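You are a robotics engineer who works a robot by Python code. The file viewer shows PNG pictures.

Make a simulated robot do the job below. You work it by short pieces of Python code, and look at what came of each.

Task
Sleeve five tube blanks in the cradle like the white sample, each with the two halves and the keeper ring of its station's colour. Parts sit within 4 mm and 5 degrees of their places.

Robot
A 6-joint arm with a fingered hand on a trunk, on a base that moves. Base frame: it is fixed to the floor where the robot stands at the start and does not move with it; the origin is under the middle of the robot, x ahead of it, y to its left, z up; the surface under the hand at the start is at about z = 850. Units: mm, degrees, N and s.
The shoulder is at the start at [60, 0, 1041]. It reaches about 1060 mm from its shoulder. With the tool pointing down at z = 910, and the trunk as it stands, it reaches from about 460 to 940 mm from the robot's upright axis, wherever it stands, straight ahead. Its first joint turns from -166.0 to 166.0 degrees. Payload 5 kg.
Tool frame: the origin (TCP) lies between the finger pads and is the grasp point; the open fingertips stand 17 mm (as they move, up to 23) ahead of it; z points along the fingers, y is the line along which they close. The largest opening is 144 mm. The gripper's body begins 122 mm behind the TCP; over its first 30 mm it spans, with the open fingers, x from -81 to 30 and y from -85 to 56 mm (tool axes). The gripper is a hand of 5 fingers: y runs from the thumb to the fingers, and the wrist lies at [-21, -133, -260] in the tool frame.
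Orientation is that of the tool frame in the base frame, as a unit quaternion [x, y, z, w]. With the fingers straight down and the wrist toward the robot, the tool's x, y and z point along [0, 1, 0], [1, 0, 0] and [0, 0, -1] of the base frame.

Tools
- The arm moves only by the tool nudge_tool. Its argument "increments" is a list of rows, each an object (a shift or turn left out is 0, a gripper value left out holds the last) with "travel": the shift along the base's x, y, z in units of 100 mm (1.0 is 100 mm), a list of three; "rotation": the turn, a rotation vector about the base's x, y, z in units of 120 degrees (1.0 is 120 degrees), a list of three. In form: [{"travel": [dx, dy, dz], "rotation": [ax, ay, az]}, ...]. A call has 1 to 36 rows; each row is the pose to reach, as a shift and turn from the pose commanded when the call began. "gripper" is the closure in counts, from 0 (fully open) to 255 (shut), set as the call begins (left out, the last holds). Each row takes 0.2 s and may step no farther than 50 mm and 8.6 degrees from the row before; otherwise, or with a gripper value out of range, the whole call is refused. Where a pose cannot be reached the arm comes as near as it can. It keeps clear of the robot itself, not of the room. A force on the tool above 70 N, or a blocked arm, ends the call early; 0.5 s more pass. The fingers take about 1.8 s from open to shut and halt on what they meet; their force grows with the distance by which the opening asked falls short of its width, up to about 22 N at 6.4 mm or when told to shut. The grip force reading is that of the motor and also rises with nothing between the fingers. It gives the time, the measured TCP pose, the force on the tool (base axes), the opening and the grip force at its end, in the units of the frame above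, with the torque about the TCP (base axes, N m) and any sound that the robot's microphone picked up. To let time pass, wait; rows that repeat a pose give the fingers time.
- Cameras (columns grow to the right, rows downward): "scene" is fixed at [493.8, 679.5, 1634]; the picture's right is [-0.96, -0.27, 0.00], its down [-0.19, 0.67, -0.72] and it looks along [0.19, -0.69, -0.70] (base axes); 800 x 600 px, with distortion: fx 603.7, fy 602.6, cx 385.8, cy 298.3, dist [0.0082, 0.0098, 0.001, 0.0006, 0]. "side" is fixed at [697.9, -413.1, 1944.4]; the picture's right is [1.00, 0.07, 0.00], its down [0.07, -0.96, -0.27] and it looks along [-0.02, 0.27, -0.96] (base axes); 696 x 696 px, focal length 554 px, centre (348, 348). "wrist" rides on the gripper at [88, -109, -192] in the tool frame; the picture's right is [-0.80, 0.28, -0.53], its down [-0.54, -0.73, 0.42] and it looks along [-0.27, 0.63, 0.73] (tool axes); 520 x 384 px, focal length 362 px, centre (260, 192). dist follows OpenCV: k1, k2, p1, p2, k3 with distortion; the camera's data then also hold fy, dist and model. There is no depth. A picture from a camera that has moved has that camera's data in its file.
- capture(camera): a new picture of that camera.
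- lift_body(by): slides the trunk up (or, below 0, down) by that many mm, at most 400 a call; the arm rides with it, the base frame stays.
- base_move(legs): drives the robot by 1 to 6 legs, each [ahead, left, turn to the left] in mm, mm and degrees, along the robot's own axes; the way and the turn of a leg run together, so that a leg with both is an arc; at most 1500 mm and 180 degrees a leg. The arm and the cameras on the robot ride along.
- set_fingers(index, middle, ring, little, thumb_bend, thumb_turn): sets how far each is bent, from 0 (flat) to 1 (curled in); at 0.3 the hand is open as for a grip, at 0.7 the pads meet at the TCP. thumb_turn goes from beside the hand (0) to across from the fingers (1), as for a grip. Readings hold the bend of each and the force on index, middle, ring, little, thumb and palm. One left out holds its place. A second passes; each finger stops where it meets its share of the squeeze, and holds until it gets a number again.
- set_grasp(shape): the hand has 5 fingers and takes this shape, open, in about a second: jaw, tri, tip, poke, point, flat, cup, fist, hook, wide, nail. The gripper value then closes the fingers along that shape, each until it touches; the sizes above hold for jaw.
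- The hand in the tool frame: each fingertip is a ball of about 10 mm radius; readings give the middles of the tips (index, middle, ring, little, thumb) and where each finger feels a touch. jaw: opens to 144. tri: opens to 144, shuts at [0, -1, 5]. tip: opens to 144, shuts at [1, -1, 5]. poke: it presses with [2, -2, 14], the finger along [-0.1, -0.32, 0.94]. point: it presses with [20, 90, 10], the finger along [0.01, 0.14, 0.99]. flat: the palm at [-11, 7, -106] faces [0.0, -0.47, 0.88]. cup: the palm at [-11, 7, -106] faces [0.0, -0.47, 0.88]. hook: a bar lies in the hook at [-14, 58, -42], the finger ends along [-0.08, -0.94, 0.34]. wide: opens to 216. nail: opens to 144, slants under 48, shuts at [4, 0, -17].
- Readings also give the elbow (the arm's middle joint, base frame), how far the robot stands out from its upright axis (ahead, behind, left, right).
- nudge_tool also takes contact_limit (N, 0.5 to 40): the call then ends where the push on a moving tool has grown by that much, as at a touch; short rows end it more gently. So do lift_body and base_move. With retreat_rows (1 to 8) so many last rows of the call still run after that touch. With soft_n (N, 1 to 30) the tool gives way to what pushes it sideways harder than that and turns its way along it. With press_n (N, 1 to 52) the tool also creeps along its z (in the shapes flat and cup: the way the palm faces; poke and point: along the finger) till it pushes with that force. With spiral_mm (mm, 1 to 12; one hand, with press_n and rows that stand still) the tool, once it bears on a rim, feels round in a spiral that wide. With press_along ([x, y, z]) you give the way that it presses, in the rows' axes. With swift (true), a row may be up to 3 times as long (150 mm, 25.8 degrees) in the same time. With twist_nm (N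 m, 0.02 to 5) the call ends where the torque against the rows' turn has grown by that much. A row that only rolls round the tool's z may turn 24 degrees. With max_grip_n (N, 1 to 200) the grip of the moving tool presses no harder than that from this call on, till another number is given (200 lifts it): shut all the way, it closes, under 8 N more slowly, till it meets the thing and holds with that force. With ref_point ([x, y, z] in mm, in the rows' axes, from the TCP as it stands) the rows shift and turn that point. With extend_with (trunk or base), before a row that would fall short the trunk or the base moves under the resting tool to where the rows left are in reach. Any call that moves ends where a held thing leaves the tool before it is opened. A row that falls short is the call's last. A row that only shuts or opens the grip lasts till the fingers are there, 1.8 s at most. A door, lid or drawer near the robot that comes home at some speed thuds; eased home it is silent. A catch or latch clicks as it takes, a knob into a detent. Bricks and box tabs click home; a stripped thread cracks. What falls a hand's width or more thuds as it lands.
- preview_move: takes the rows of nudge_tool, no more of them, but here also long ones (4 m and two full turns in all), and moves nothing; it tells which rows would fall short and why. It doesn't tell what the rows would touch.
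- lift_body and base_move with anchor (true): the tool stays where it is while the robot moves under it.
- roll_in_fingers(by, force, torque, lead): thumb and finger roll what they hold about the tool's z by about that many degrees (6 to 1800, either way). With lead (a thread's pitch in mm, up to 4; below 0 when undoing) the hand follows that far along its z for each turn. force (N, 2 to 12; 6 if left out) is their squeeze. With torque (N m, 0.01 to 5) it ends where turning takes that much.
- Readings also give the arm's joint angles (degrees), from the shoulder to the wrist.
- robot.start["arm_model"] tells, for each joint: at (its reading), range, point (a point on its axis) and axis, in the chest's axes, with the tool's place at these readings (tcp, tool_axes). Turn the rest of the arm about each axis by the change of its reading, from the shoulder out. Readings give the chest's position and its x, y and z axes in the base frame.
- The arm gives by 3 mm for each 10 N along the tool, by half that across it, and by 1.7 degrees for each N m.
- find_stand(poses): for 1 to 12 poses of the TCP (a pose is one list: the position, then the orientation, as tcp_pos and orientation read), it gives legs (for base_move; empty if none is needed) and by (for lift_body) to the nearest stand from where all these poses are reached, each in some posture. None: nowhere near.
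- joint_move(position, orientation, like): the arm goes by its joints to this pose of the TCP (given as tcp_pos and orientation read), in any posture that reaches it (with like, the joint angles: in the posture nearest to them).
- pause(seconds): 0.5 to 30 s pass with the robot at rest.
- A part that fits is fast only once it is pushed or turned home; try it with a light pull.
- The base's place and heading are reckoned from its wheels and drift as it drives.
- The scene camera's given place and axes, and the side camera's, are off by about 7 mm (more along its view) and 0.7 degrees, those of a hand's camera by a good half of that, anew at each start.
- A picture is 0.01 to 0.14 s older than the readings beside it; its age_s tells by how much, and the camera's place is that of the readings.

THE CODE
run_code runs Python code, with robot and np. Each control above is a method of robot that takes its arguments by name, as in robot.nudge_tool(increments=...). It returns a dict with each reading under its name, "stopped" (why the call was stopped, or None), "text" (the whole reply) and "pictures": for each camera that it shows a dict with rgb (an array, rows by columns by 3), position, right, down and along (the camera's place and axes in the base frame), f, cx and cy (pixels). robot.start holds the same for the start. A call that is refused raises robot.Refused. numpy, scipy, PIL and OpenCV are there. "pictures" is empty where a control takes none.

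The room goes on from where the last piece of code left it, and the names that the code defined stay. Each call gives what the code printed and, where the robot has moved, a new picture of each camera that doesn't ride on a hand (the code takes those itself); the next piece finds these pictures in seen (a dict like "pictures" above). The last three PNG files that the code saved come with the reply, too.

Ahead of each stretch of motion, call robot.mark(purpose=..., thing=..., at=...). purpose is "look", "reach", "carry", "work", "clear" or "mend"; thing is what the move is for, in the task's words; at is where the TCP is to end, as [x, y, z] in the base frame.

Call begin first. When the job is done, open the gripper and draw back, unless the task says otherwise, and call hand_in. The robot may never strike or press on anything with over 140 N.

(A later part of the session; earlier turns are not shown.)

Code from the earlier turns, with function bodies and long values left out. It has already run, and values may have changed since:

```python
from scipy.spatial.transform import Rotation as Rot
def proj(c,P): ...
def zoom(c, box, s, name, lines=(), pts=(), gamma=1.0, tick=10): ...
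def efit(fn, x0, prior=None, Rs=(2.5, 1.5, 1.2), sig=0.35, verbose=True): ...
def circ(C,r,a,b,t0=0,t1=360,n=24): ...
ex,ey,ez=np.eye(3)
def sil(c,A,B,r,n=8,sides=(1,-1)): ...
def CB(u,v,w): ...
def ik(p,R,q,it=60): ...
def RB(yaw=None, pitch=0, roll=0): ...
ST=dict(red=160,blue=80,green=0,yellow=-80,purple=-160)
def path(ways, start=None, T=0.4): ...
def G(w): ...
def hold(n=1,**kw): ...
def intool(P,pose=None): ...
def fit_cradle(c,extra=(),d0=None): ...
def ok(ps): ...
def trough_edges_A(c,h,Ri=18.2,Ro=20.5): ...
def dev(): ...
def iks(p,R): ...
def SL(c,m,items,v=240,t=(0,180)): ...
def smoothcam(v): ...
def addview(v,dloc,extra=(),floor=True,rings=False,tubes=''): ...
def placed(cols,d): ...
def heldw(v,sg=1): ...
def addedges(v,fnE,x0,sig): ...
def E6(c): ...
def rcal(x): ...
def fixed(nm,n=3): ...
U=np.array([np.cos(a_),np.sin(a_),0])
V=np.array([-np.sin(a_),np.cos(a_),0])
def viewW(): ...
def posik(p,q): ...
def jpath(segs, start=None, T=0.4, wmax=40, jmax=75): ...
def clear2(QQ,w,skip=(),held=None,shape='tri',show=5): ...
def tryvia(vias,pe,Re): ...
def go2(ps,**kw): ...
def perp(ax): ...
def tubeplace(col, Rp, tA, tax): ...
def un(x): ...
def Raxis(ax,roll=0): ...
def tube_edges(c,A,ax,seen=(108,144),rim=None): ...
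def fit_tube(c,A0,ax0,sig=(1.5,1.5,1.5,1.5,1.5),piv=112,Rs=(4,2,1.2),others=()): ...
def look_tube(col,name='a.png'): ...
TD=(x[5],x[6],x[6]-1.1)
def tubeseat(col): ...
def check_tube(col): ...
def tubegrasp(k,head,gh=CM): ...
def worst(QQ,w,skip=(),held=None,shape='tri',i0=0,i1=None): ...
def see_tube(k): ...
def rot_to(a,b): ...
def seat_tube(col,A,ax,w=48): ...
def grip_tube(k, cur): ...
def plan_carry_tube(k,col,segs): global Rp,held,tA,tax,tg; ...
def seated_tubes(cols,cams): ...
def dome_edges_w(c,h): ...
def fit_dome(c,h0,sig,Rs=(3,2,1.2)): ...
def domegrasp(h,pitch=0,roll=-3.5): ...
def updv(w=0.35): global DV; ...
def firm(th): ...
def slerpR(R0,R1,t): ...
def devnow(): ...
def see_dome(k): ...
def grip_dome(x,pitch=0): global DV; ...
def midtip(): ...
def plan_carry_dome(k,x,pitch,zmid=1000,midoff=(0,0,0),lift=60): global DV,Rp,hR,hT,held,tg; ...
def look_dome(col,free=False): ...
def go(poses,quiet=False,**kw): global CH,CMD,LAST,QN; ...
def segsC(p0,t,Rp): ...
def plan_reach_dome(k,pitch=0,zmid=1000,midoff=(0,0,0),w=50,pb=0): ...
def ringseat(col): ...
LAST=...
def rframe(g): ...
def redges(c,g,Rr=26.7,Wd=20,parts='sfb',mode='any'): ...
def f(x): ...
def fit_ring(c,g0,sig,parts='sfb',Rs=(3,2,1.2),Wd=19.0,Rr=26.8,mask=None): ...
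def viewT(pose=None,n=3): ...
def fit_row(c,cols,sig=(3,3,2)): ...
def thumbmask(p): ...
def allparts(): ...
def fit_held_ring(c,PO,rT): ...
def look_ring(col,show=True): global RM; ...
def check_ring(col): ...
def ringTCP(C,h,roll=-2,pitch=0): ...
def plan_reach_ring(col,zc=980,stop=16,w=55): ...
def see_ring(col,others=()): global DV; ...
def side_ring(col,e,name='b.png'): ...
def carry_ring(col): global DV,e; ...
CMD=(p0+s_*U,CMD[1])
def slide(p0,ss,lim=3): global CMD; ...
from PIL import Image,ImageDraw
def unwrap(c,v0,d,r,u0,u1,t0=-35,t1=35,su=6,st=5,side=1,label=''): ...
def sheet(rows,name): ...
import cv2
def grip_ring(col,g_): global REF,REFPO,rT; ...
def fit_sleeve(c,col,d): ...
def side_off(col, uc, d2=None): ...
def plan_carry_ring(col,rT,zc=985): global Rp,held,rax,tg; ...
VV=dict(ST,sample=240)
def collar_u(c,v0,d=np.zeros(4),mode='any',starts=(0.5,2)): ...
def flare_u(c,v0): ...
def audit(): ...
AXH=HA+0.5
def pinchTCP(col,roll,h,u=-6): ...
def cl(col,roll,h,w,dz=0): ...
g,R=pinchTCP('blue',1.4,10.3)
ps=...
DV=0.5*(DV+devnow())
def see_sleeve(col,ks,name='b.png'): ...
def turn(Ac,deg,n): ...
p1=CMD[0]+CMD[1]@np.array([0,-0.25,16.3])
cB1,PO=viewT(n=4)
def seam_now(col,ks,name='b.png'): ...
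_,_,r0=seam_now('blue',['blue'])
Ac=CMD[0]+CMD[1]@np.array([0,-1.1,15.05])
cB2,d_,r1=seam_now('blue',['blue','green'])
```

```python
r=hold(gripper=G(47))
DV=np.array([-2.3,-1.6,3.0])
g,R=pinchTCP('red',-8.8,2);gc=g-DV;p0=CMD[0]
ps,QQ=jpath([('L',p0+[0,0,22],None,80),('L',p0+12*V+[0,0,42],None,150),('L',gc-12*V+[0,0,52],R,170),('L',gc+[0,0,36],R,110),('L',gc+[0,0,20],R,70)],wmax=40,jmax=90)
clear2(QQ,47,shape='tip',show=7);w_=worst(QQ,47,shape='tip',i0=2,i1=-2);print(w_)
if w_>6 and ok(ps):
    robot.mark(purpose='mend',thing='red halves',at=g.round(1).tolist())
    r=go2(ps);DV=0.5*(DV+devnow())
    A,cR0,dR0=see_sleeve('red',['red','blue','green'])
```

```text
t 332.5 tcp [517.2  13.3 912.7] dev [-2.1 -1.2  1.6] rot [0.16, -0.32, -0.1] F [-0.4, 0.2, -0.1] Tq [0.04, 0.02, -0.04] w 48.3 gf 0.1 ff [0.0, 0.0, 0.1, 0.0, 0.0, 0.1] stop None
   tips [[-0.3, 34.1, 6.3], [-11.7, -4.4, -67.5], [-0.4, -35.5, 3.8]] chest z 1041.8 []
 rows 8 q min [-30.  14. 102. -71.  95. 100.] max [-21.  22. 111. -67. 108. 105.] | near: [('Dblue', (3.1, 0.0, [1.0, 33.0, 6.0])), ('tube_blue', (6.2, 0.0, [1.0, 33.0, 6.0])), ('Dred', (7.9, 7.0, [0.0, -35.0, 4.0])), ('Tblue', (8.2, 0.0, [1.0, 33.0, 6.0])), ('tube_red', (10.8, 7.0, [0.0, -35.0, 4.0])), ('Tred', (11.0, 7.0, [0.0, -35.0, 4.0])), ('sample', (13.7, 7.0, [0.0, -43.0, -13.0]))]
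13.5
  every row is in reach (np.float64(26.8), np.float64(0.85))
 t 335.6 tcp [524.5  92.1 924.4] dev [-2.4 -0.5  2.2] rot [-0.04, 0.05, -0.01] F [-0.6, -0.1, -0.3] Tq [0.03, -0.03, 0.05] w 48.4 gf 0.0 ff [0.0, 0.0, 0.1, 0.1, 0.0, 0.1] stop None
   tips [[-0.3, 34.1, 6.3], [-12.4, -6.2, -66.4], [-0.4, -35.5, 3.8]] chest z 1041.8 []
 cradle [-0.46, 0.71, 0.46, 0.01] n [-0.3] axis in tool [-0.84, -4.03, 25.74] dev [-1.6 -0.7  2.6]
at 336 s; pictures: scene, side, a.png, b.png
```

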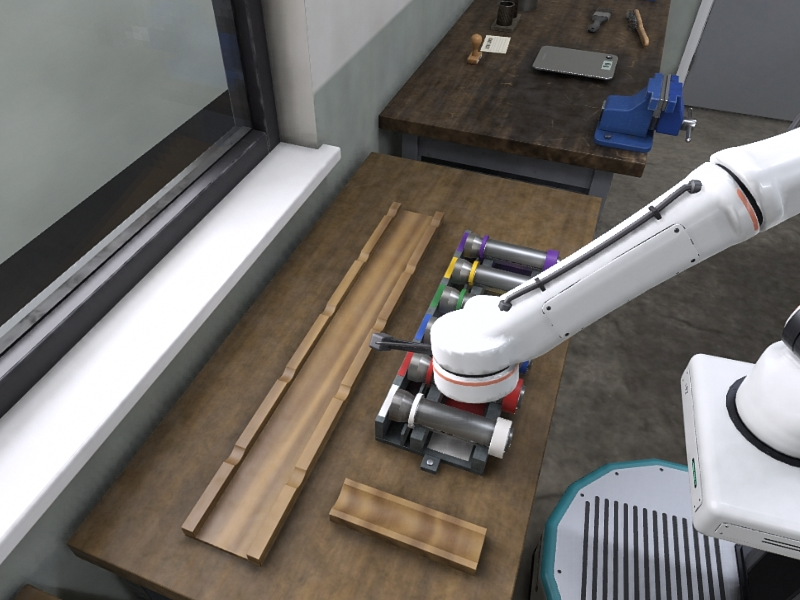

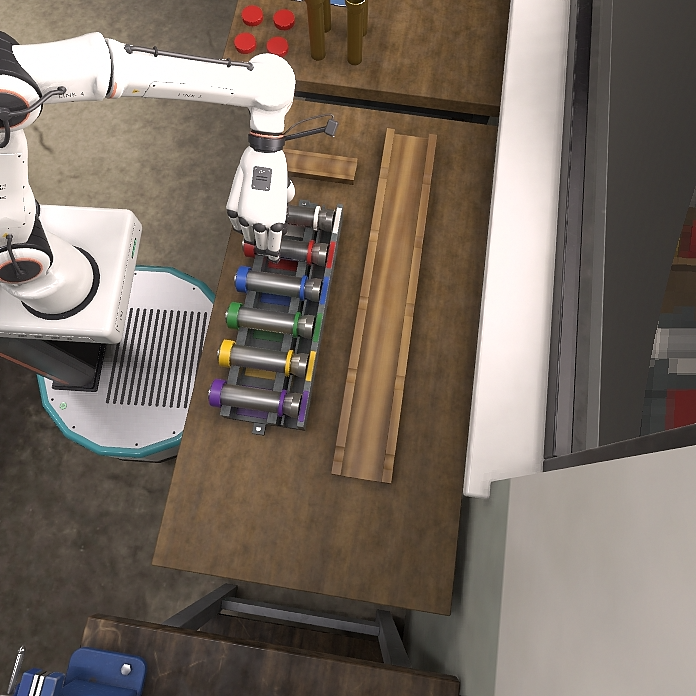

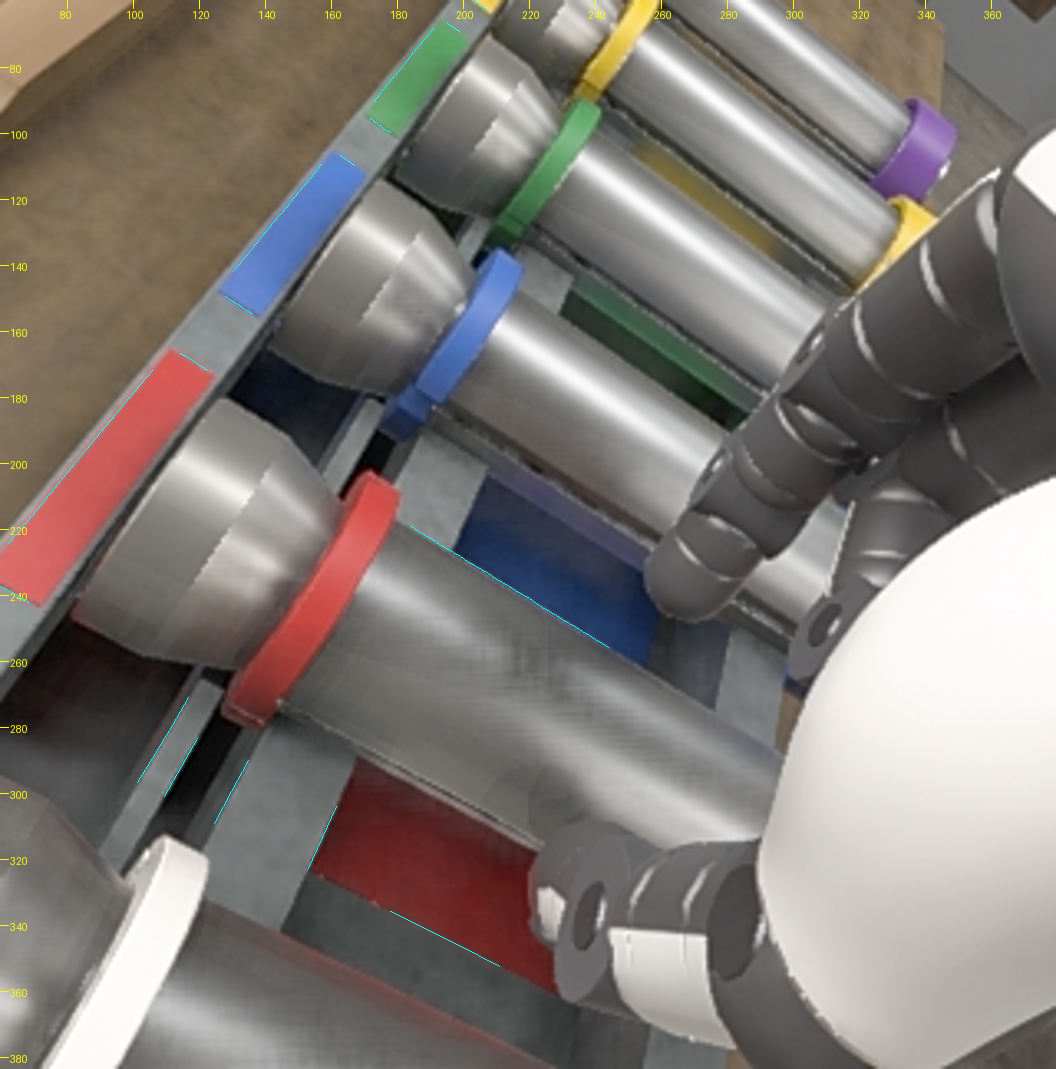

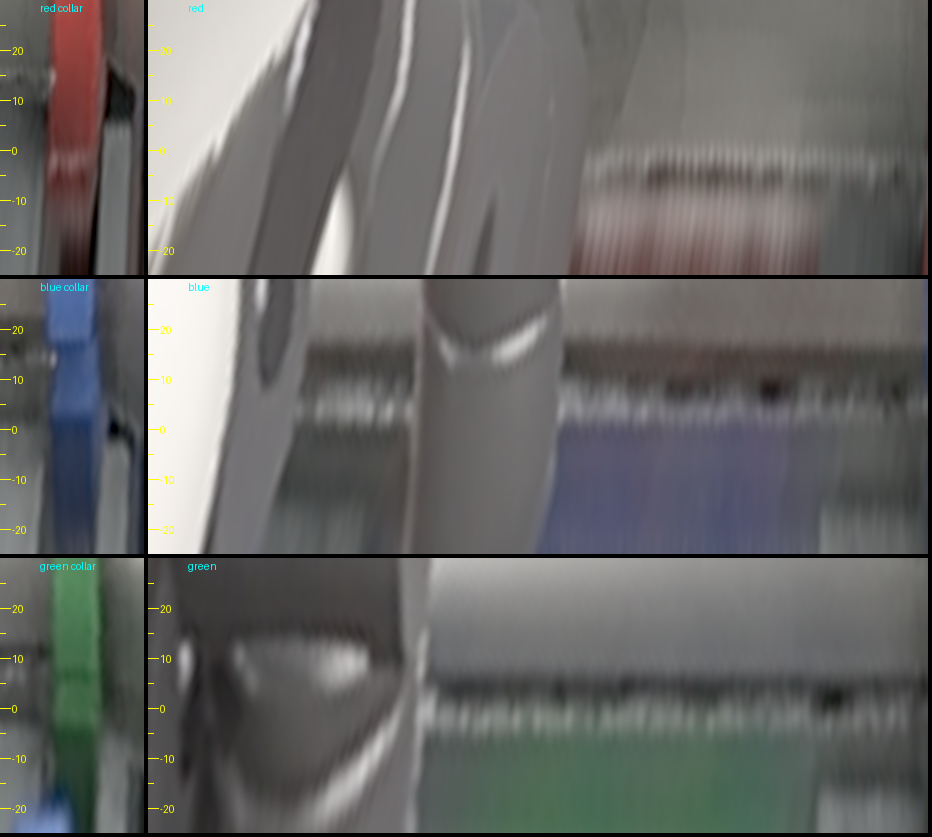

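```python
p1=CMD[0]+CMD[1]@np.array([0,-3.15,18.5])
r=go(path([(p1,CMD[1],50)],T=0.2))
r=hold(4,gripper=255,max_grip_n=18);print(firm(13))
cR1,d_,r0=seam_now('red',['red']);sheet(r0,'b.png')
zoom(cR1,(110,170,310,350),5.5,'a.png',gamma=0.65,tick=20)
```

```text
t 336.6 tcp [526.   91.8 904.9] dev [-1.  -1.1  1.4] rot [-0.05, -0.08, -0.11] F [0.2, 0.1, -0.2] Tq [0.01, 0.04, -0.01] w 48.4 gf 0.0 ff [0.1, 0.1, 0.0, 0.0, 0.0, 0.1] stop None
   tips [[-0.3, 34.1, 6.3], [-12.4, -6.2, -66.4], [-0.4, -35.5, 3.8]] chest z 1041.8 []
 t 338.5 tcp [525.9  91.2 905.6] dev [-1.1 -1.7  2.1] rot [0.07, -0.08, -0.11] F [-0.4, -1.2, 0.1] Tq [0.02, -0.02, 0.01] w 35.2 gf 18.1 ff [16.1, 0.1, 0.0, 0.0, 15.8, 0.1] stop None
   tips [[-0.4, 26.8, 6.2], [-12.2, -4.5, -81.7], [0.1, -30.6, 4.1]] chest z 1041.8 ['touch: [[0.2, 20.0, 7.3], -, -, -, [0.4, -22.1, 6.4]]']
True
 cradle [-0.96, 1.01, 0.28, 0.03]
at 339 s; pictures: scene, side, b.png, a.png
```

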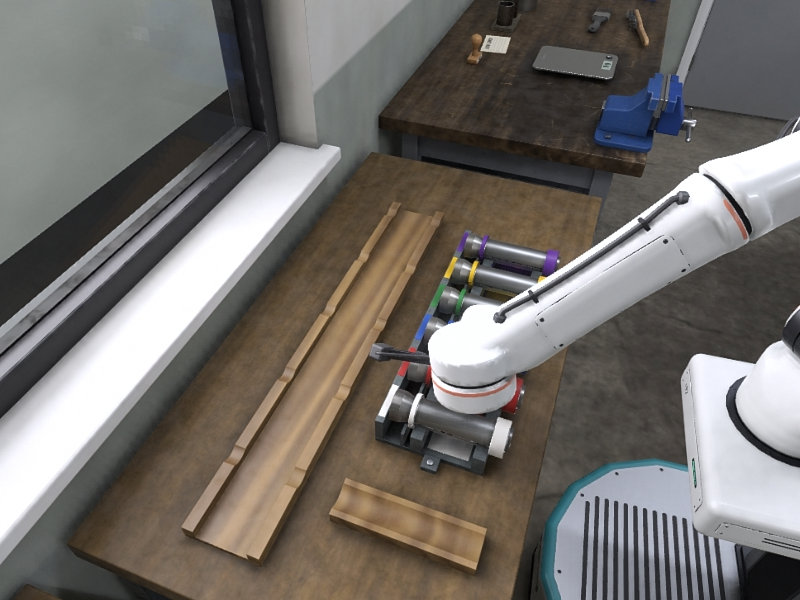

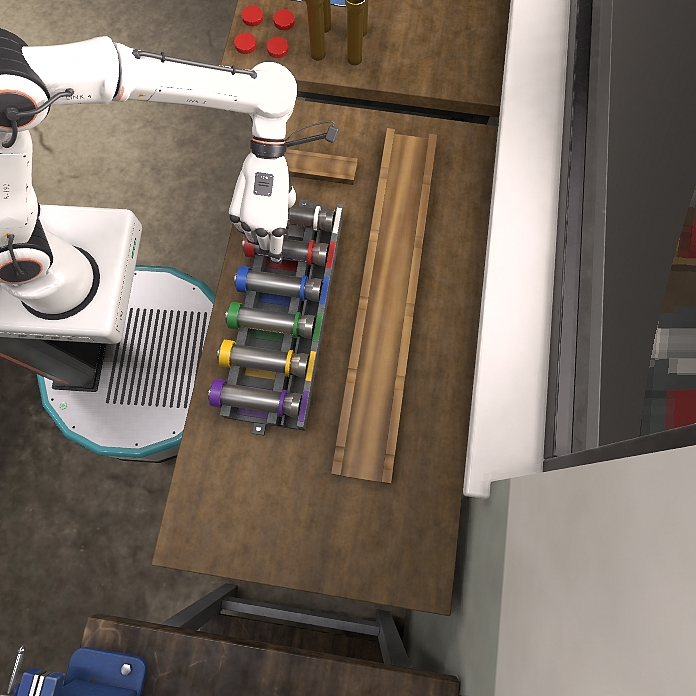

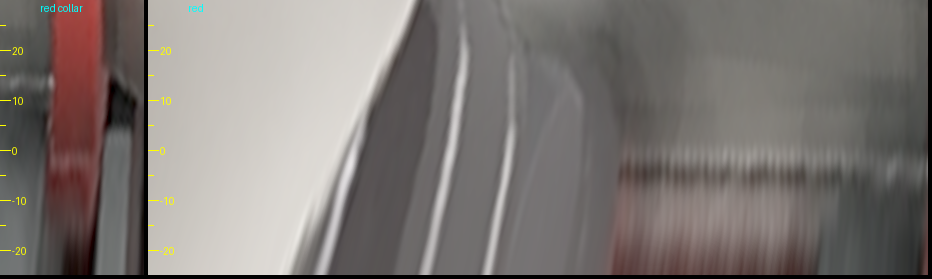

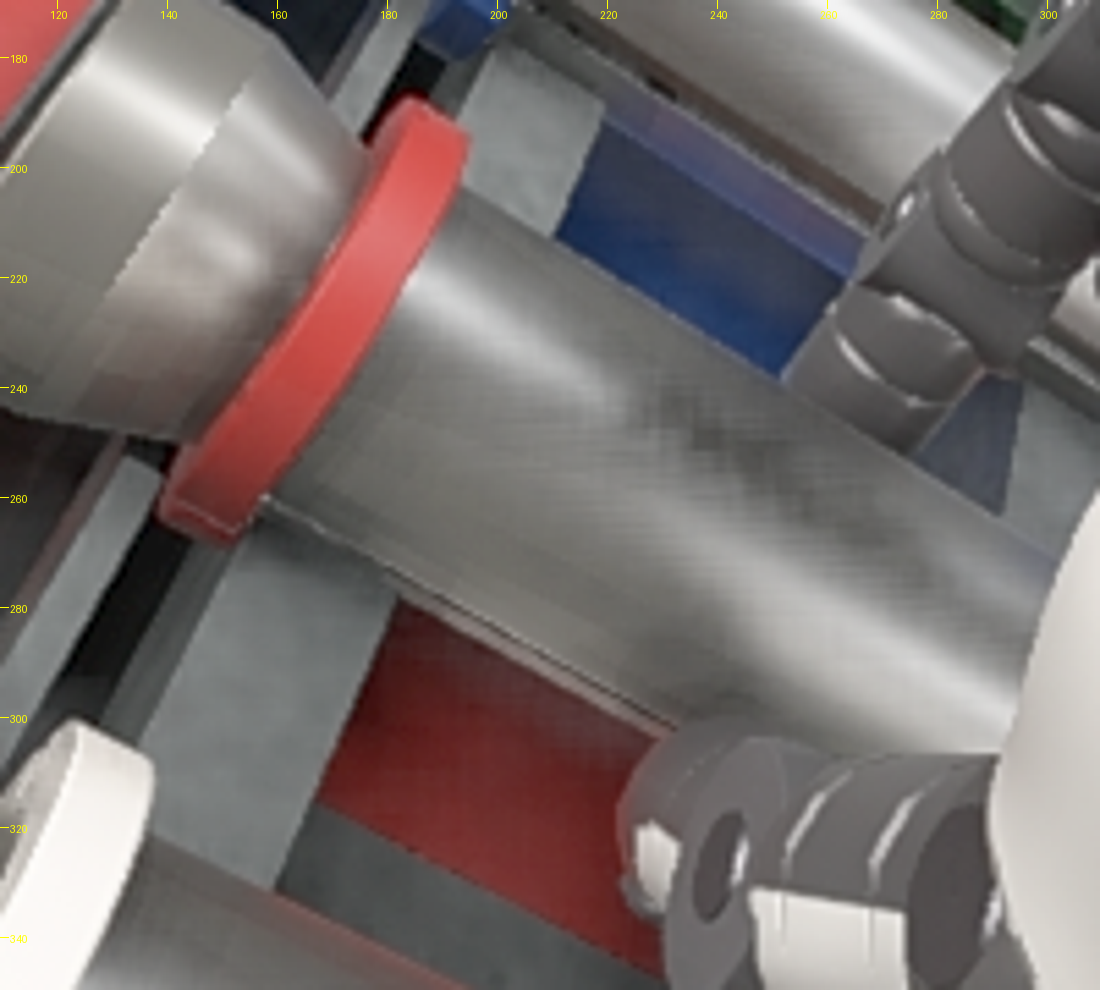

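```python
Ac=CMD[0]+CMD[1]@np.array([0,-1.6,7.5])
r=go(turn(Ac,6.5,4))
cR2,d_,r1=seam_now('red',['red'])
r=hold(gripper=G(45))
cR3,d_,r2=seam_now('red',['red','blue']);sheet(r0+r1+r2,'b.png')
zoom(cR3,(110,170,310,350),5.5,'a.png',gamma=0.65,tick=20)
```

```text
t 339.8 tcp [525.8  91.  905.4] dev [-1.1 -1.1  2. ] rot [-0.22, 0.02, 0.01] F [0.3, -0.8, 0.8] Tq [0.01, -0.04, 0.04] w 34.7 gf 18.6 ff [16.0, 0.0, 0.0, 0.0, 16.0, 0.0] stop None
   tips [[1.5, 25.5, 6.0], [-12.0, -3.4, -83.1], [0.1, -30.6, 4.1]] chest z 1041.7 ['touch: [[1.3, 20.9, 7.6], -, -, -, [-0.4, -22.1, 5.5]]']
 cradle [-0.53, 0.71, -0.7, 0.06]
 t 341.9 tcp [524.3  89.9 905.4] dev [-2.6 -2.2  2. ] rot [-0.22, 0.01, -0.1] F [-0.5, -0.3, -0.6] Tq [0.01, -0.04, 0.01] w 44.1 gf 0.1 ff [0.0, 0.0, 0.0, 0.1, 0.0, 0.0] stop None
   tips [[1.1, 32.6, 6.3], [-11.5, -4.7, -72.2], [0.3, -33.9, 3.9]] chest z 1041.8 []
 cradle [-0.65, 0.98, -0.12, 0.06]
at 344 s; pictures: scene, side, b.png, a.png
```

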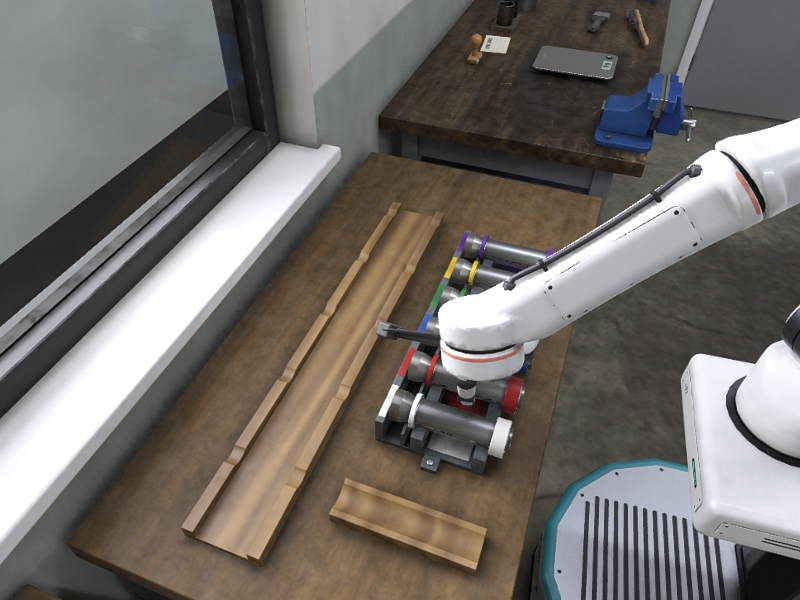

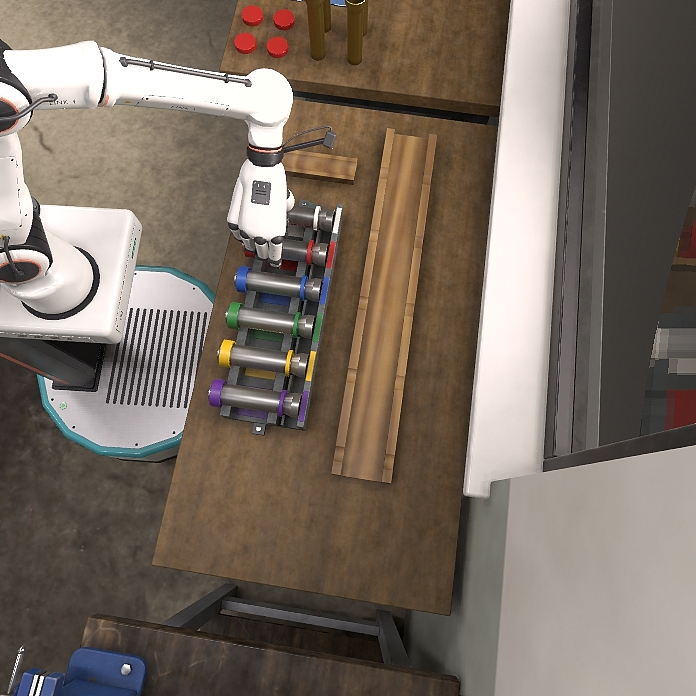

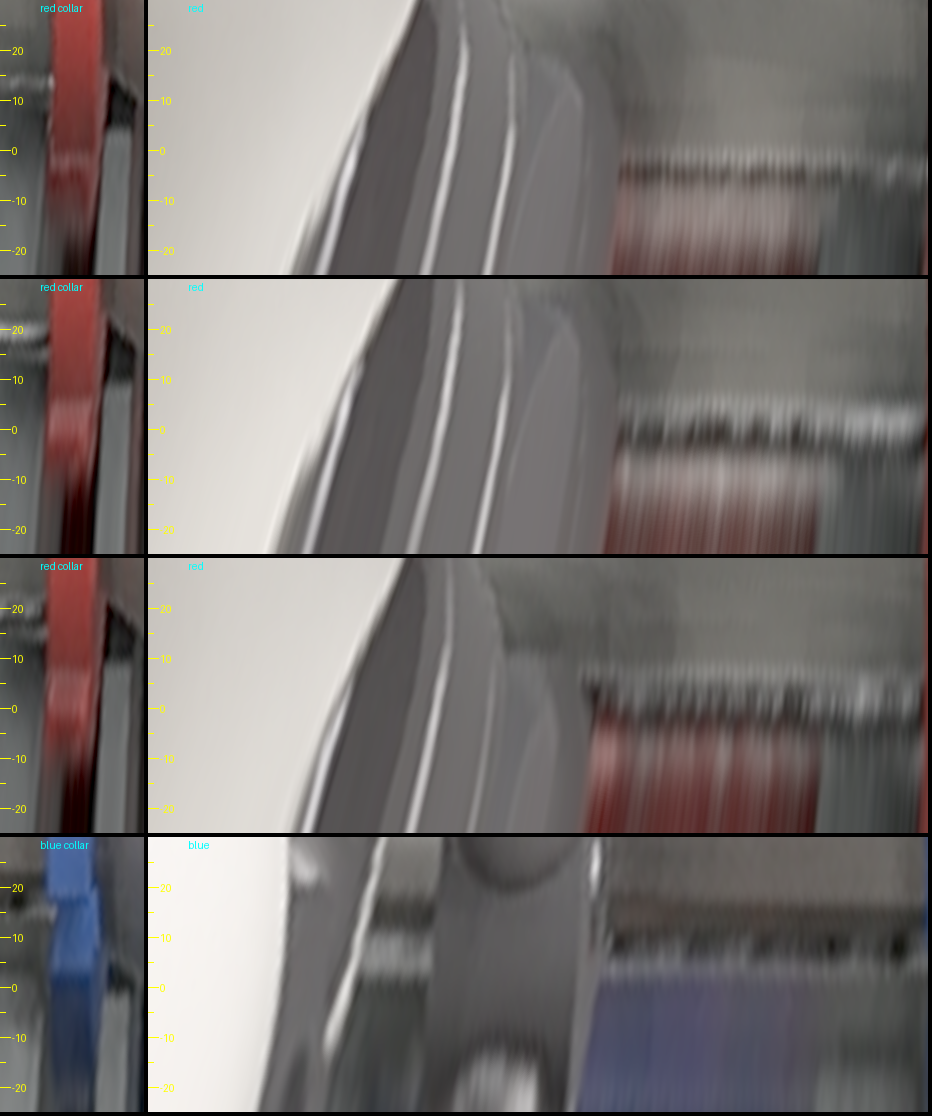

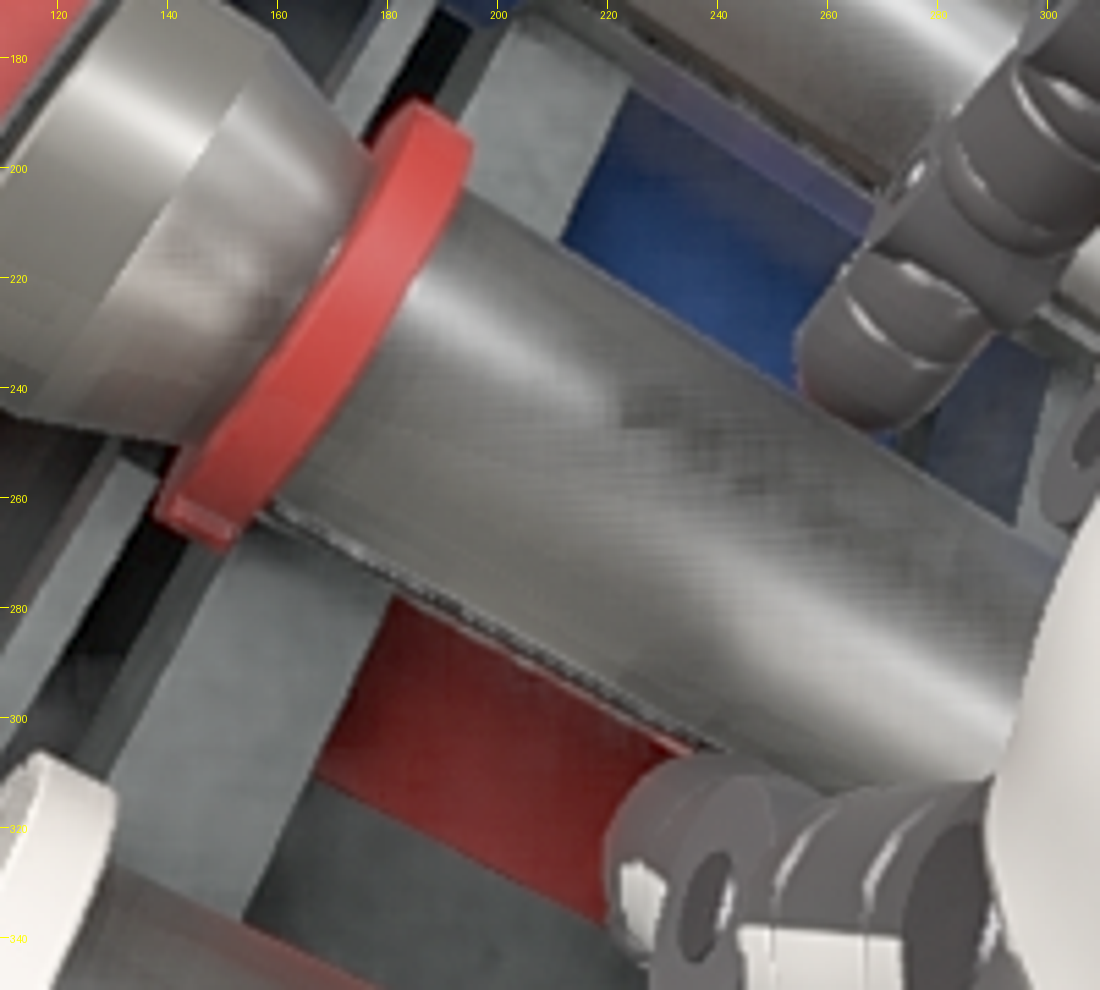

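```python
def cl2(roll,h,w,u,dz=0):
    g,R=pinchTCP('blue',roll,h,u);q=ik(g+[0,0,dz],R,[-15,25,95,-60,95,100])[0];print(roll,h,w,u,dz,end='');clear2(np.array([q,q]),w,shape='tip',show=5)
cl2(1.4,12.6,50,84);cl2(-7.6,12.6,50,84);cl2(1.4,12.6,45,84,16)
DV=np.array([-2.0,-1.5,2.2])
g,R=pinchTCP('blue',1.4,12.6,84);gc=g-DV;p0=CMD[0];dd=gc-p0;dd[2]=0;dd/=np.linalg.norm(dd)
ps,QQ=jpath([('L',p0+[0,0,28],None,80),('L',p0+10*dd+[0,0,54],None,150),('L',gc-12*dd+[0,0,48],R,180),('L',gc+[0,0,32],R,110),('L',gc+[0,0,16],R,70)],wmax=40,jmax=90)
clear2(QQ,45,shape='tip',show=7);w_=worst(QQ,45,shape='tip',i0=3,i1=-2);print(w_)
if w_>6 and ok(ps):
    robot.mark(purpose='mend',thing='blue upper half',at=g.round(1).tolist())
    r=go2(ps);DV=0.5*(DV+devnow())
    def see_flare(col):
        c,PO=viewT(n=4);d,L=fit_cradle(c,allparts(),np.zeros(4))
        A0=CB(84,ST[col],AXH)+d[:3];v_=c['position']-A0;v_-=U*(v_@U);ray=v_/np.linalg.norm(v_);n=np.cross(ray,U);n*=np.sign(n@V)
        f=lambda x:[(c,e,'any') for e in sil(c,A0+x[0]*n-U*2,A0+x[0]*n+U*8,23.6,8)]
        x,_=efit(f,[0.],lambda x:x/2,Rs=(2.5,1.5,1.2),verbose=False);A=A0+x[0]*n
        print(' cradle',d.round(2).tolist(),'n',x.round(2),'axis in tool',intool(A,PO).round(2).tolist(),'dev',devnow().round(1))
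        zoom(c,(120,100,400,384),3.8,'a.png',lines=L+[proj(c,e[1]) for e in f(x)]+[proj(c,circ(A+U*10.5,23.6,V,ez))],gamma=0.7,tick=20);return A
    A=see_flare('blue')
    def scene_seams(name='b.png'):
        s2=fixed('scene',8);d2=fixed('side',8);z4=np.zeros(4)
        sheet([[unwrap(s2,VV[k],z4,26.1,50,70,t0=-25,t1=30,su=4,st=3,label=k),unwrap(s2,VV[k],z4,20.8,-55,55,t0=-25,t1=30,su=4,st=3,label='+v side'),unwrap(d2,VV[k],z4,20.8,-55,55,t0=-25,t1=30,su=4,st=3,side=-1,label='-v side')] for k in('sample','red','blue','green','yellow','purple')],name)
    scene_seams()
```

```text
1.4 12.6 50 84 0 rows 2 q min [-14.  23.  97. -61.  90.  96.] max [-14.  23.  97. -61.  90.  96.] | near: [('tube_green', (3.1, 1.0, [2.0, 52.0, -8.0])), ('cradle', (3.2, 1.0, [1.0, 34.0, 6.0])), ('tube_blue', (4.1, 1.0, [1.0, 34.0, 6.0])), ('tube_red', (13.5, 1.0, [0.0, -39.0, -2.0])), ('Dblue', (14.4, 1.0, [0.0, -36.0, 4.0]))]
-7.6 12.6 50 84 0 rows 2 q min [-18.  27.  95. -71.  98.  98.] max [-18.  27.  95. -71.  98.  98.] | near: [('cradle', (2.7, 0.0, [0.0, -36.0, 4.0])), ('tube_blue', (4.2, 1.0, [1.0, 34.0, 6.0])), ('tube_red', (6.6, 0.0, [0.0, -45.0, -13.0])), ('tube_green', (11.9, 0.0, [2.0, 52.0, -8.0])), ('Dblue', (14.3, 0.0, [0.0, -36.0, 4.0]))]
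1.4 12.6 45 84 16 rows 2 q min [-14.  22.  96. -62.  92.  94.] max [-14.  22.  96. -62.  92.  94.] | near: [('tube_blue', (9.6, 0.0, [1.0, 32.0, 6.0])), ('cradle', (15.1, 1.0, [1.0, 32.0, 6.0])), ('tube_green', (16.9, 1.0, [2.0, 49.0, -8.0])), ('Dblue', (18.0, 0.0, [1.0, 32.0, 6.0])), ('tube_red', (23.3, 0.0, [0.0, -34.0, 4.0]))]
 rows 10 q min [-27.  17.  95. -65.  92.  92.] max [-14.  23. 105. -62. 102. 106.] | near: [('Dred', (0.6, 0.0, [1.0, 32.0, 6.0])), ('Tred', (1.4, 0.0, [1.0, 32.0, 6.0])), ('tube_red', (3.8, 0.0, [1.0, 32.0, 6.0])), ('tube_blue', (6.9, 9.0, [1.0, 32.0, 6.0])), ('Dblue', (7.5, 0.0, [2.0, 49.0, -8.0])), ('sample', (10.1, 0.0, [0.0, -42.0, -13.0])), ('cradle', (12.3, 9.0, [1.0, 32.0, 6.0]))]
15.7
  every row is in reach (np.float64(33.3), np.float64(1.24))
 t 346.3 tcp [607.7   0.9 932.2] dev [-0.9 -2.1  2.7] rot [-0.02, 0.07, -0.1] F [-0.9, 0.1, 0.4] Tq [0.03, -0.01, -0.02] w 44.1 gf 0.1 ff [0.1, 0.1, 0.0, 0.0, 0.0, 0.0] stop None
   tips [[1.1, 32.6, 6.3], [-12.2, -5.3, -66.6], [0.3, -33.9, 3.9]] chest z 1041.8 []
 cradle [-0.3, 0.28, -0.88, 0.12] n [-0.1] axis in tool [-1.12, -1.07, 34.81] dev [-0.5 -2.1  3.4]
at 346 s; pictures: scene, side, a.png, b.png
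```

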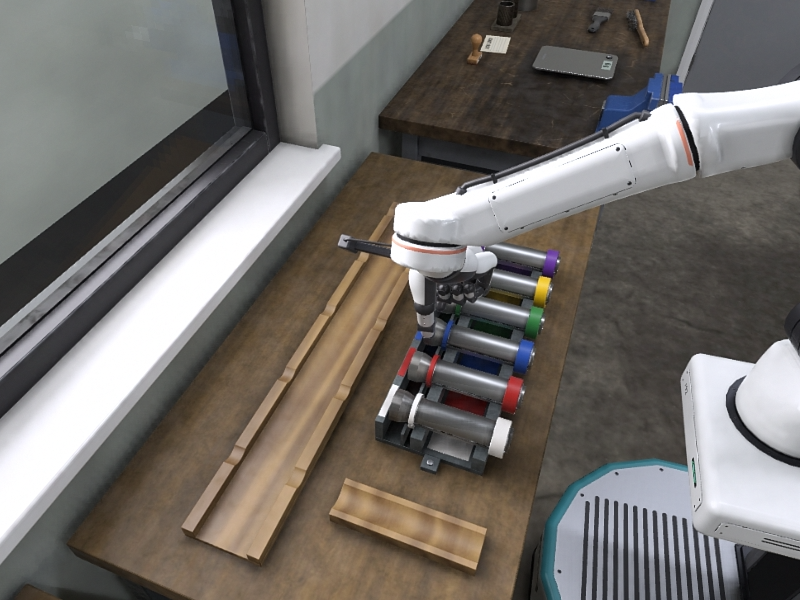

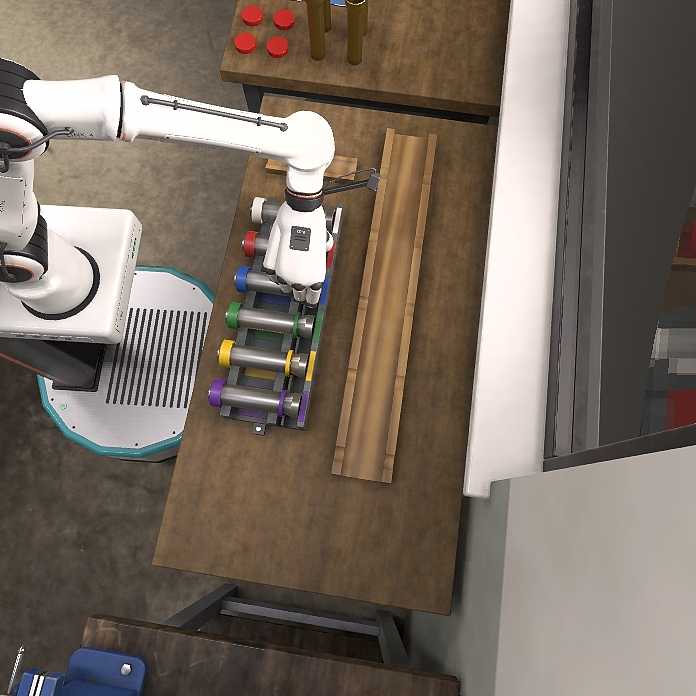

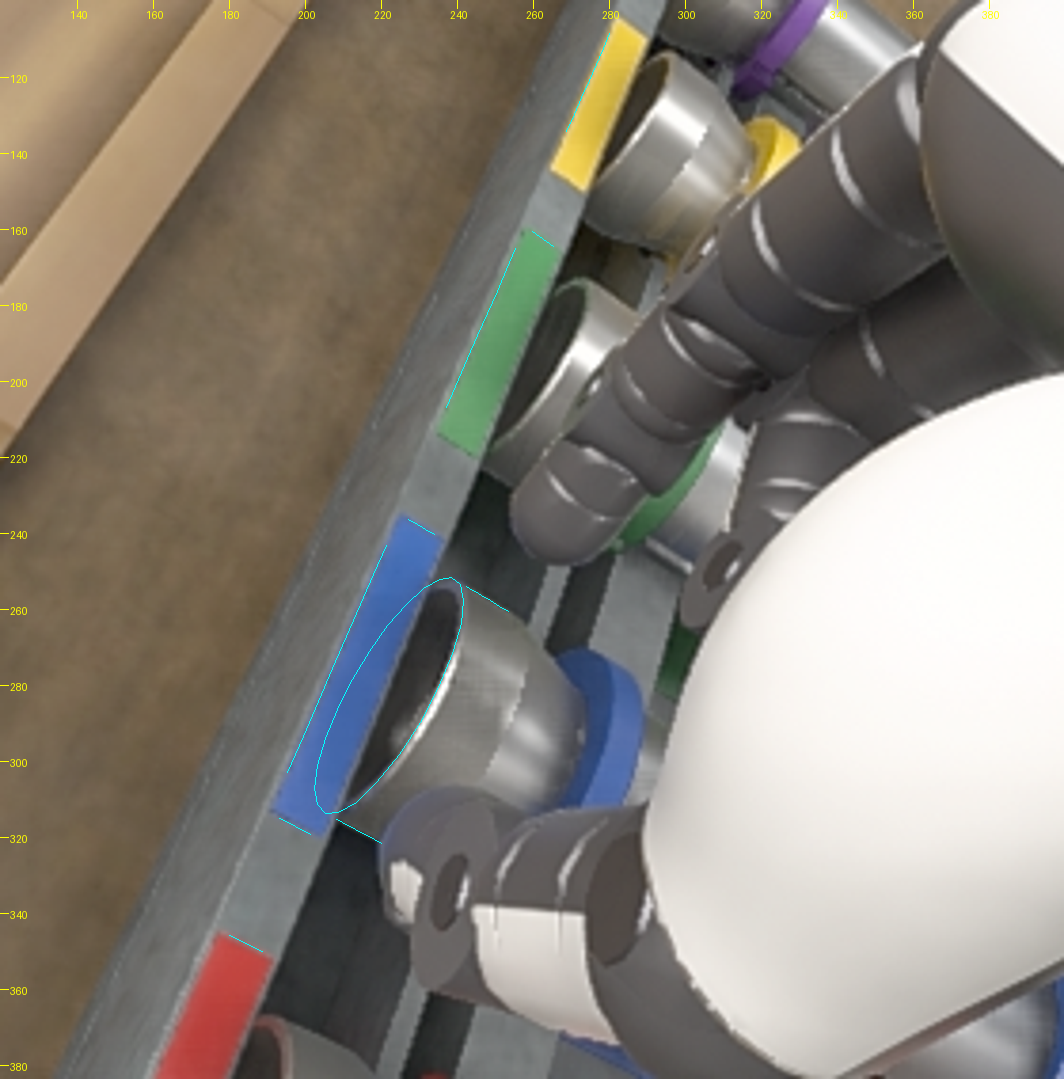

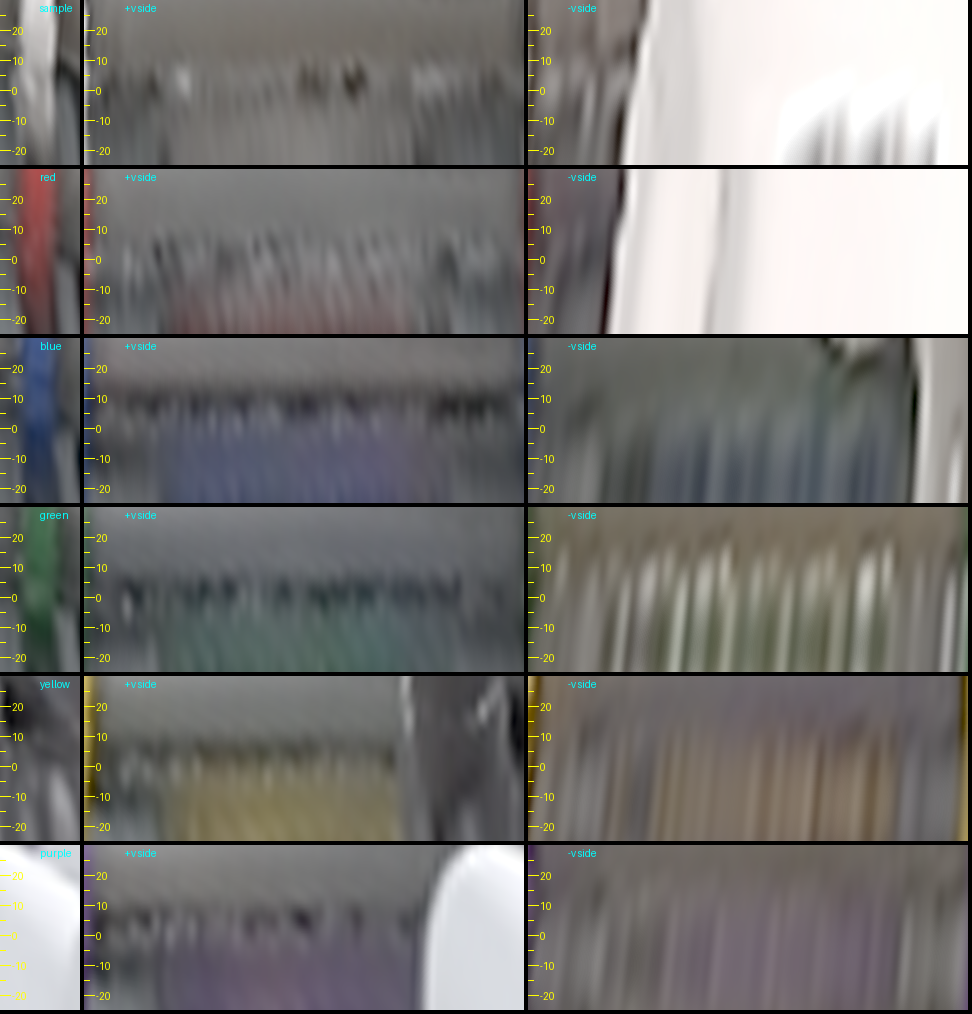

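```python
p1=CMD[0]+CMD[1]@np.array([-1.1,-0.2,17.0])
r=go(path([(p1,CMD[1],50)],T=0.2),gripper=G(49))
r=hold(3,gripper=255,max_grip_n=8)
def srow(ks,n=8):
    s2=fixed('scene',n);z4=np.zeros(4)
    return [[unwrap(s2,VV[k],z4,26.1,50,70,t0=-20,t1=25,su=7,st=4,label=k),unwrap(s2,VV[k],z4,20.8,-55,55,t0=-20,t1=25,su=7,st=4,label='+v side')] for k in ks]
q0=srow(['sample','blue'])
if min(LAST['finger forces'][0],LAST['finger forces'][4])>3.5 and abs(LAST['force'][2])<5:
    Ac=CMD[0]+CMD[1]@np.array([0,-1.1,17.35])
    r=go(turn(Ac,-9.0,4))
    q1=srow(['blue']);sheet(q0+q1,'b.png')
    c,PO=viewT();zoom(c,(140,140,340,350),5,'a.png',gamma=0.65,tick=20)
```

```text
t 347.4 tcp [606.5   2.5 914.1] dev [-1.  -1.2  1.6] rot [-0.36, 0.08, -0.1] F [-0.4, 0.4, 0.8] Tq [0.02, 0.0, -0.01] w 46.6 gf 0.0 ff [0.0, 0.0, 0.0, 0.0, 0.0, 0.0] stop None
   tips [[0.6, 34.4, 5.9], [-12.2, -5.3, -66.6], [0.4, -34.9, 4.0]] chest z 1041.8 []
 t 349.1 tcp [606.6   2.5 914.2] dev [-0.9 -1.2  1.7] rot [-0.36, 0.08, 0.01] F [0.4, -0.6, 0.9] Tq [-0.02, 0.01, 0.03] w 35.2 gf 8.1 ff [7.8, 0.0, 0.1, 0.1, 6.6, 0.0] stop None
   tips [[0.3, 27.9, 6.1], [-12.4, -4.5, -81.7], [0.1, -31.2, 3.6]] chest z 1041.8 ['touch: [[0.3, 21.6, 8.2], -, -, -, [0.9, -22.0, 8.5]]']
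 t 350.4 tcp [606.3   4.6 915.2] dev [-1.5 -1.8  2.6] rot [-0.09, -0.12, 0.12] F [0.3, 0.0, 3.0] Tq [0.02, -0.02, 0.03] w 36.6 gf 5.1 ff [4.5, 0.1, 0.0, 0.0, 5.2, 0.0] stop None
   tips [[0.1, 26.6, 6.3], [-12.1, -3.8, -79.8], [0.1, -29.9, 3.6]] chest z 1041.8 ['touch: [[0.0, 19.9, 8.9], -, -, -, [-0.2, -21.4, 9.0]]']
at 350 s; pictures: scene, side, b.png, a.png
```

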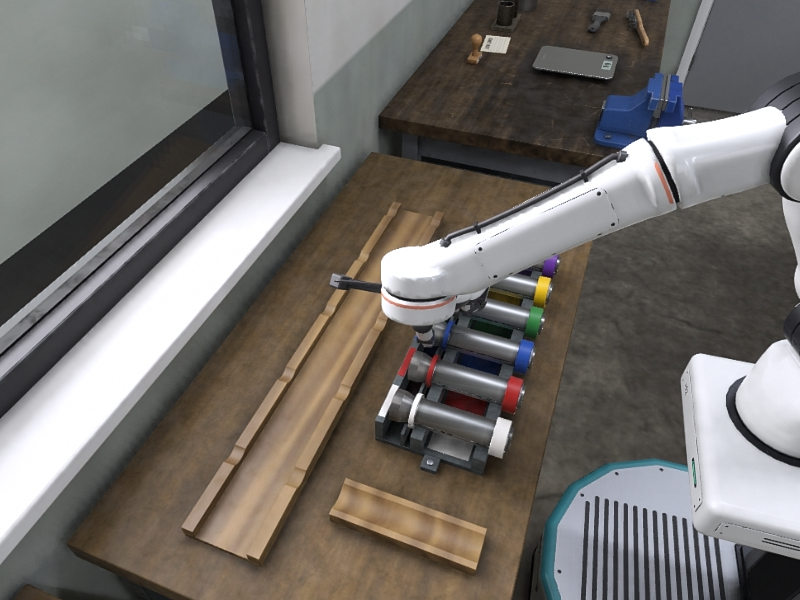

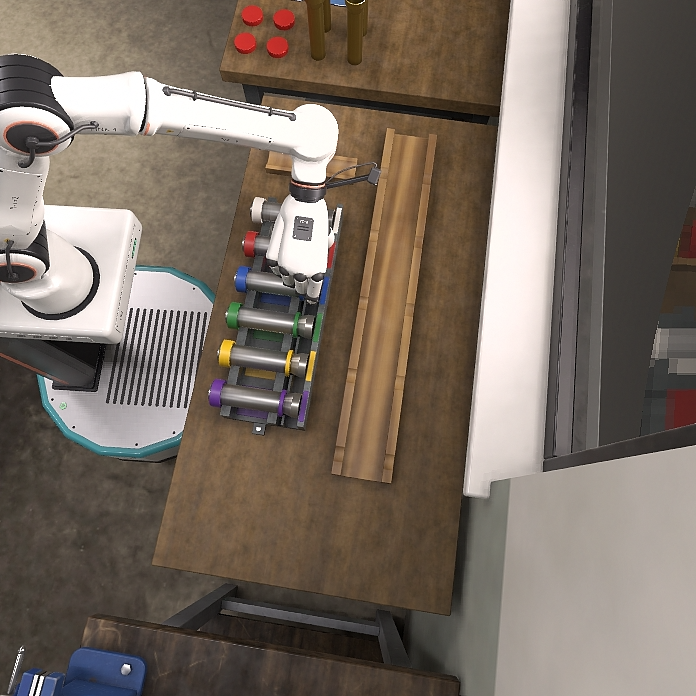

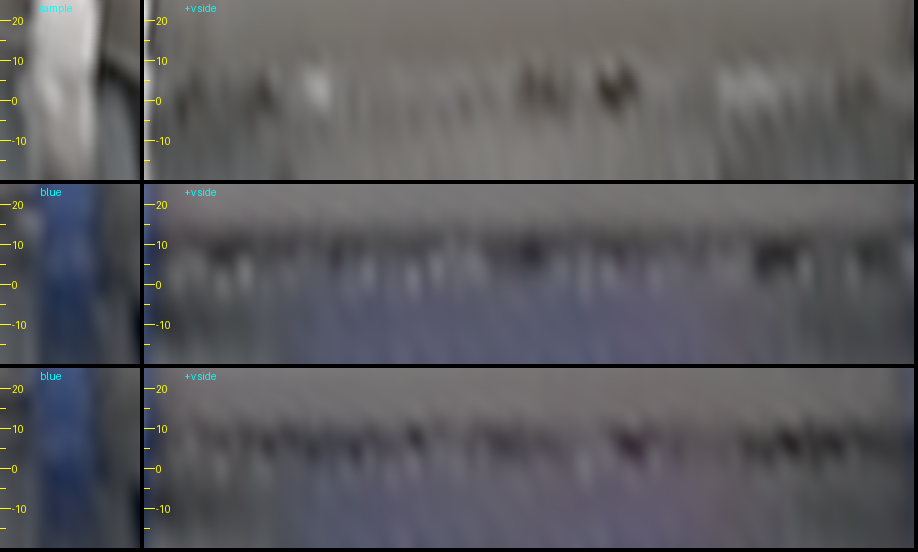

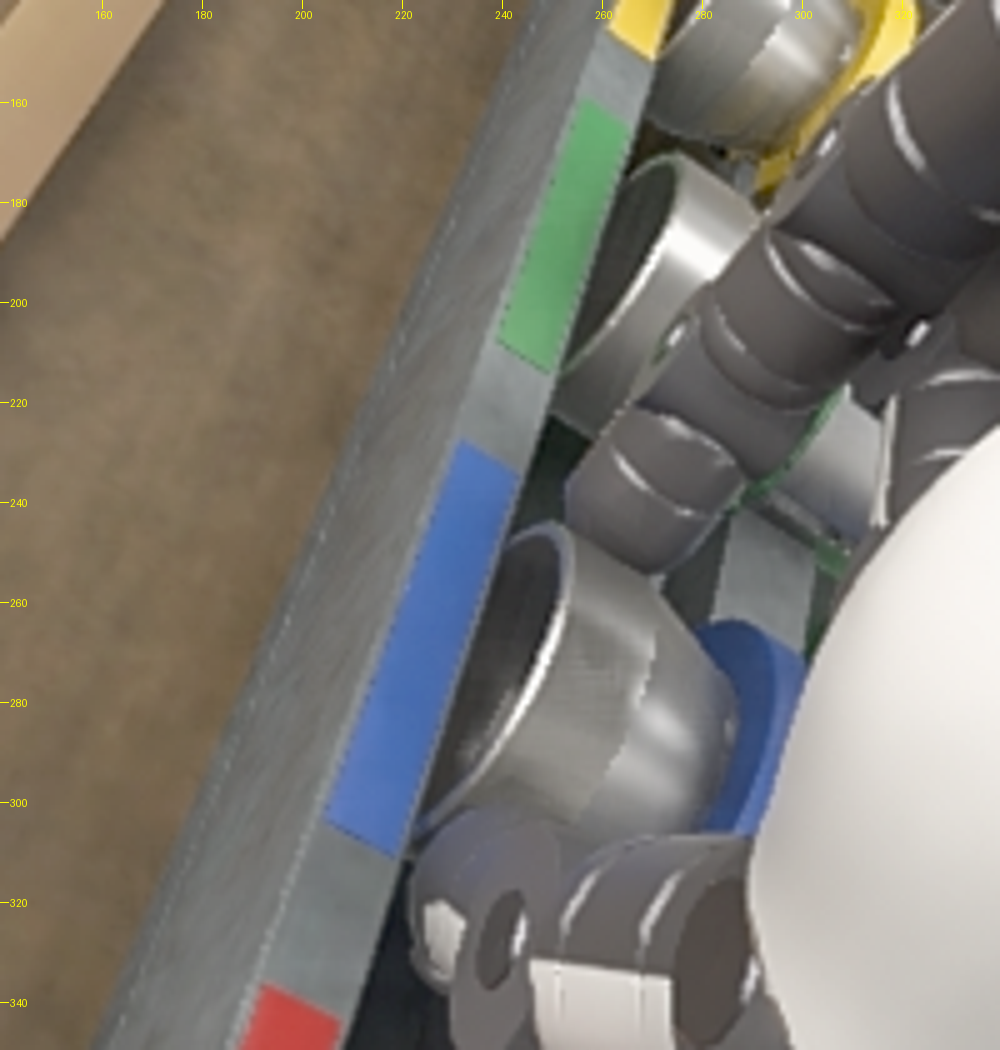

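```python
cF0,PO=viewT(n=8)
def hp(c,box,name,sc=10,k=6):
    x0,y0,x1,y1=box;g=np.asarray(c['rgb'],np.float32).mean(-1);h=g-cv2.GaussianBlur(g,(0,0),2.5)
    im=np.clip(128+k*h[y0:y1,x0:x1],0,255).astype(np.uint8);Image.fromarray(cv2.resize(im,None,fx=sc,fy=sc,interpolation=cv2.INTER_CUBIC)).save(name)
hp(cF0,(215,235,305,320),'a.png',12,10)
hp(cR3,(85,150,185,260),'b.png',9,14)
print(TD)
```

```text
(np.float64(18.042173255276523), np.float64(23.60639404307709), np.float64(22.506394043077087))
at 350 s; pictures: a.png, b.png
```

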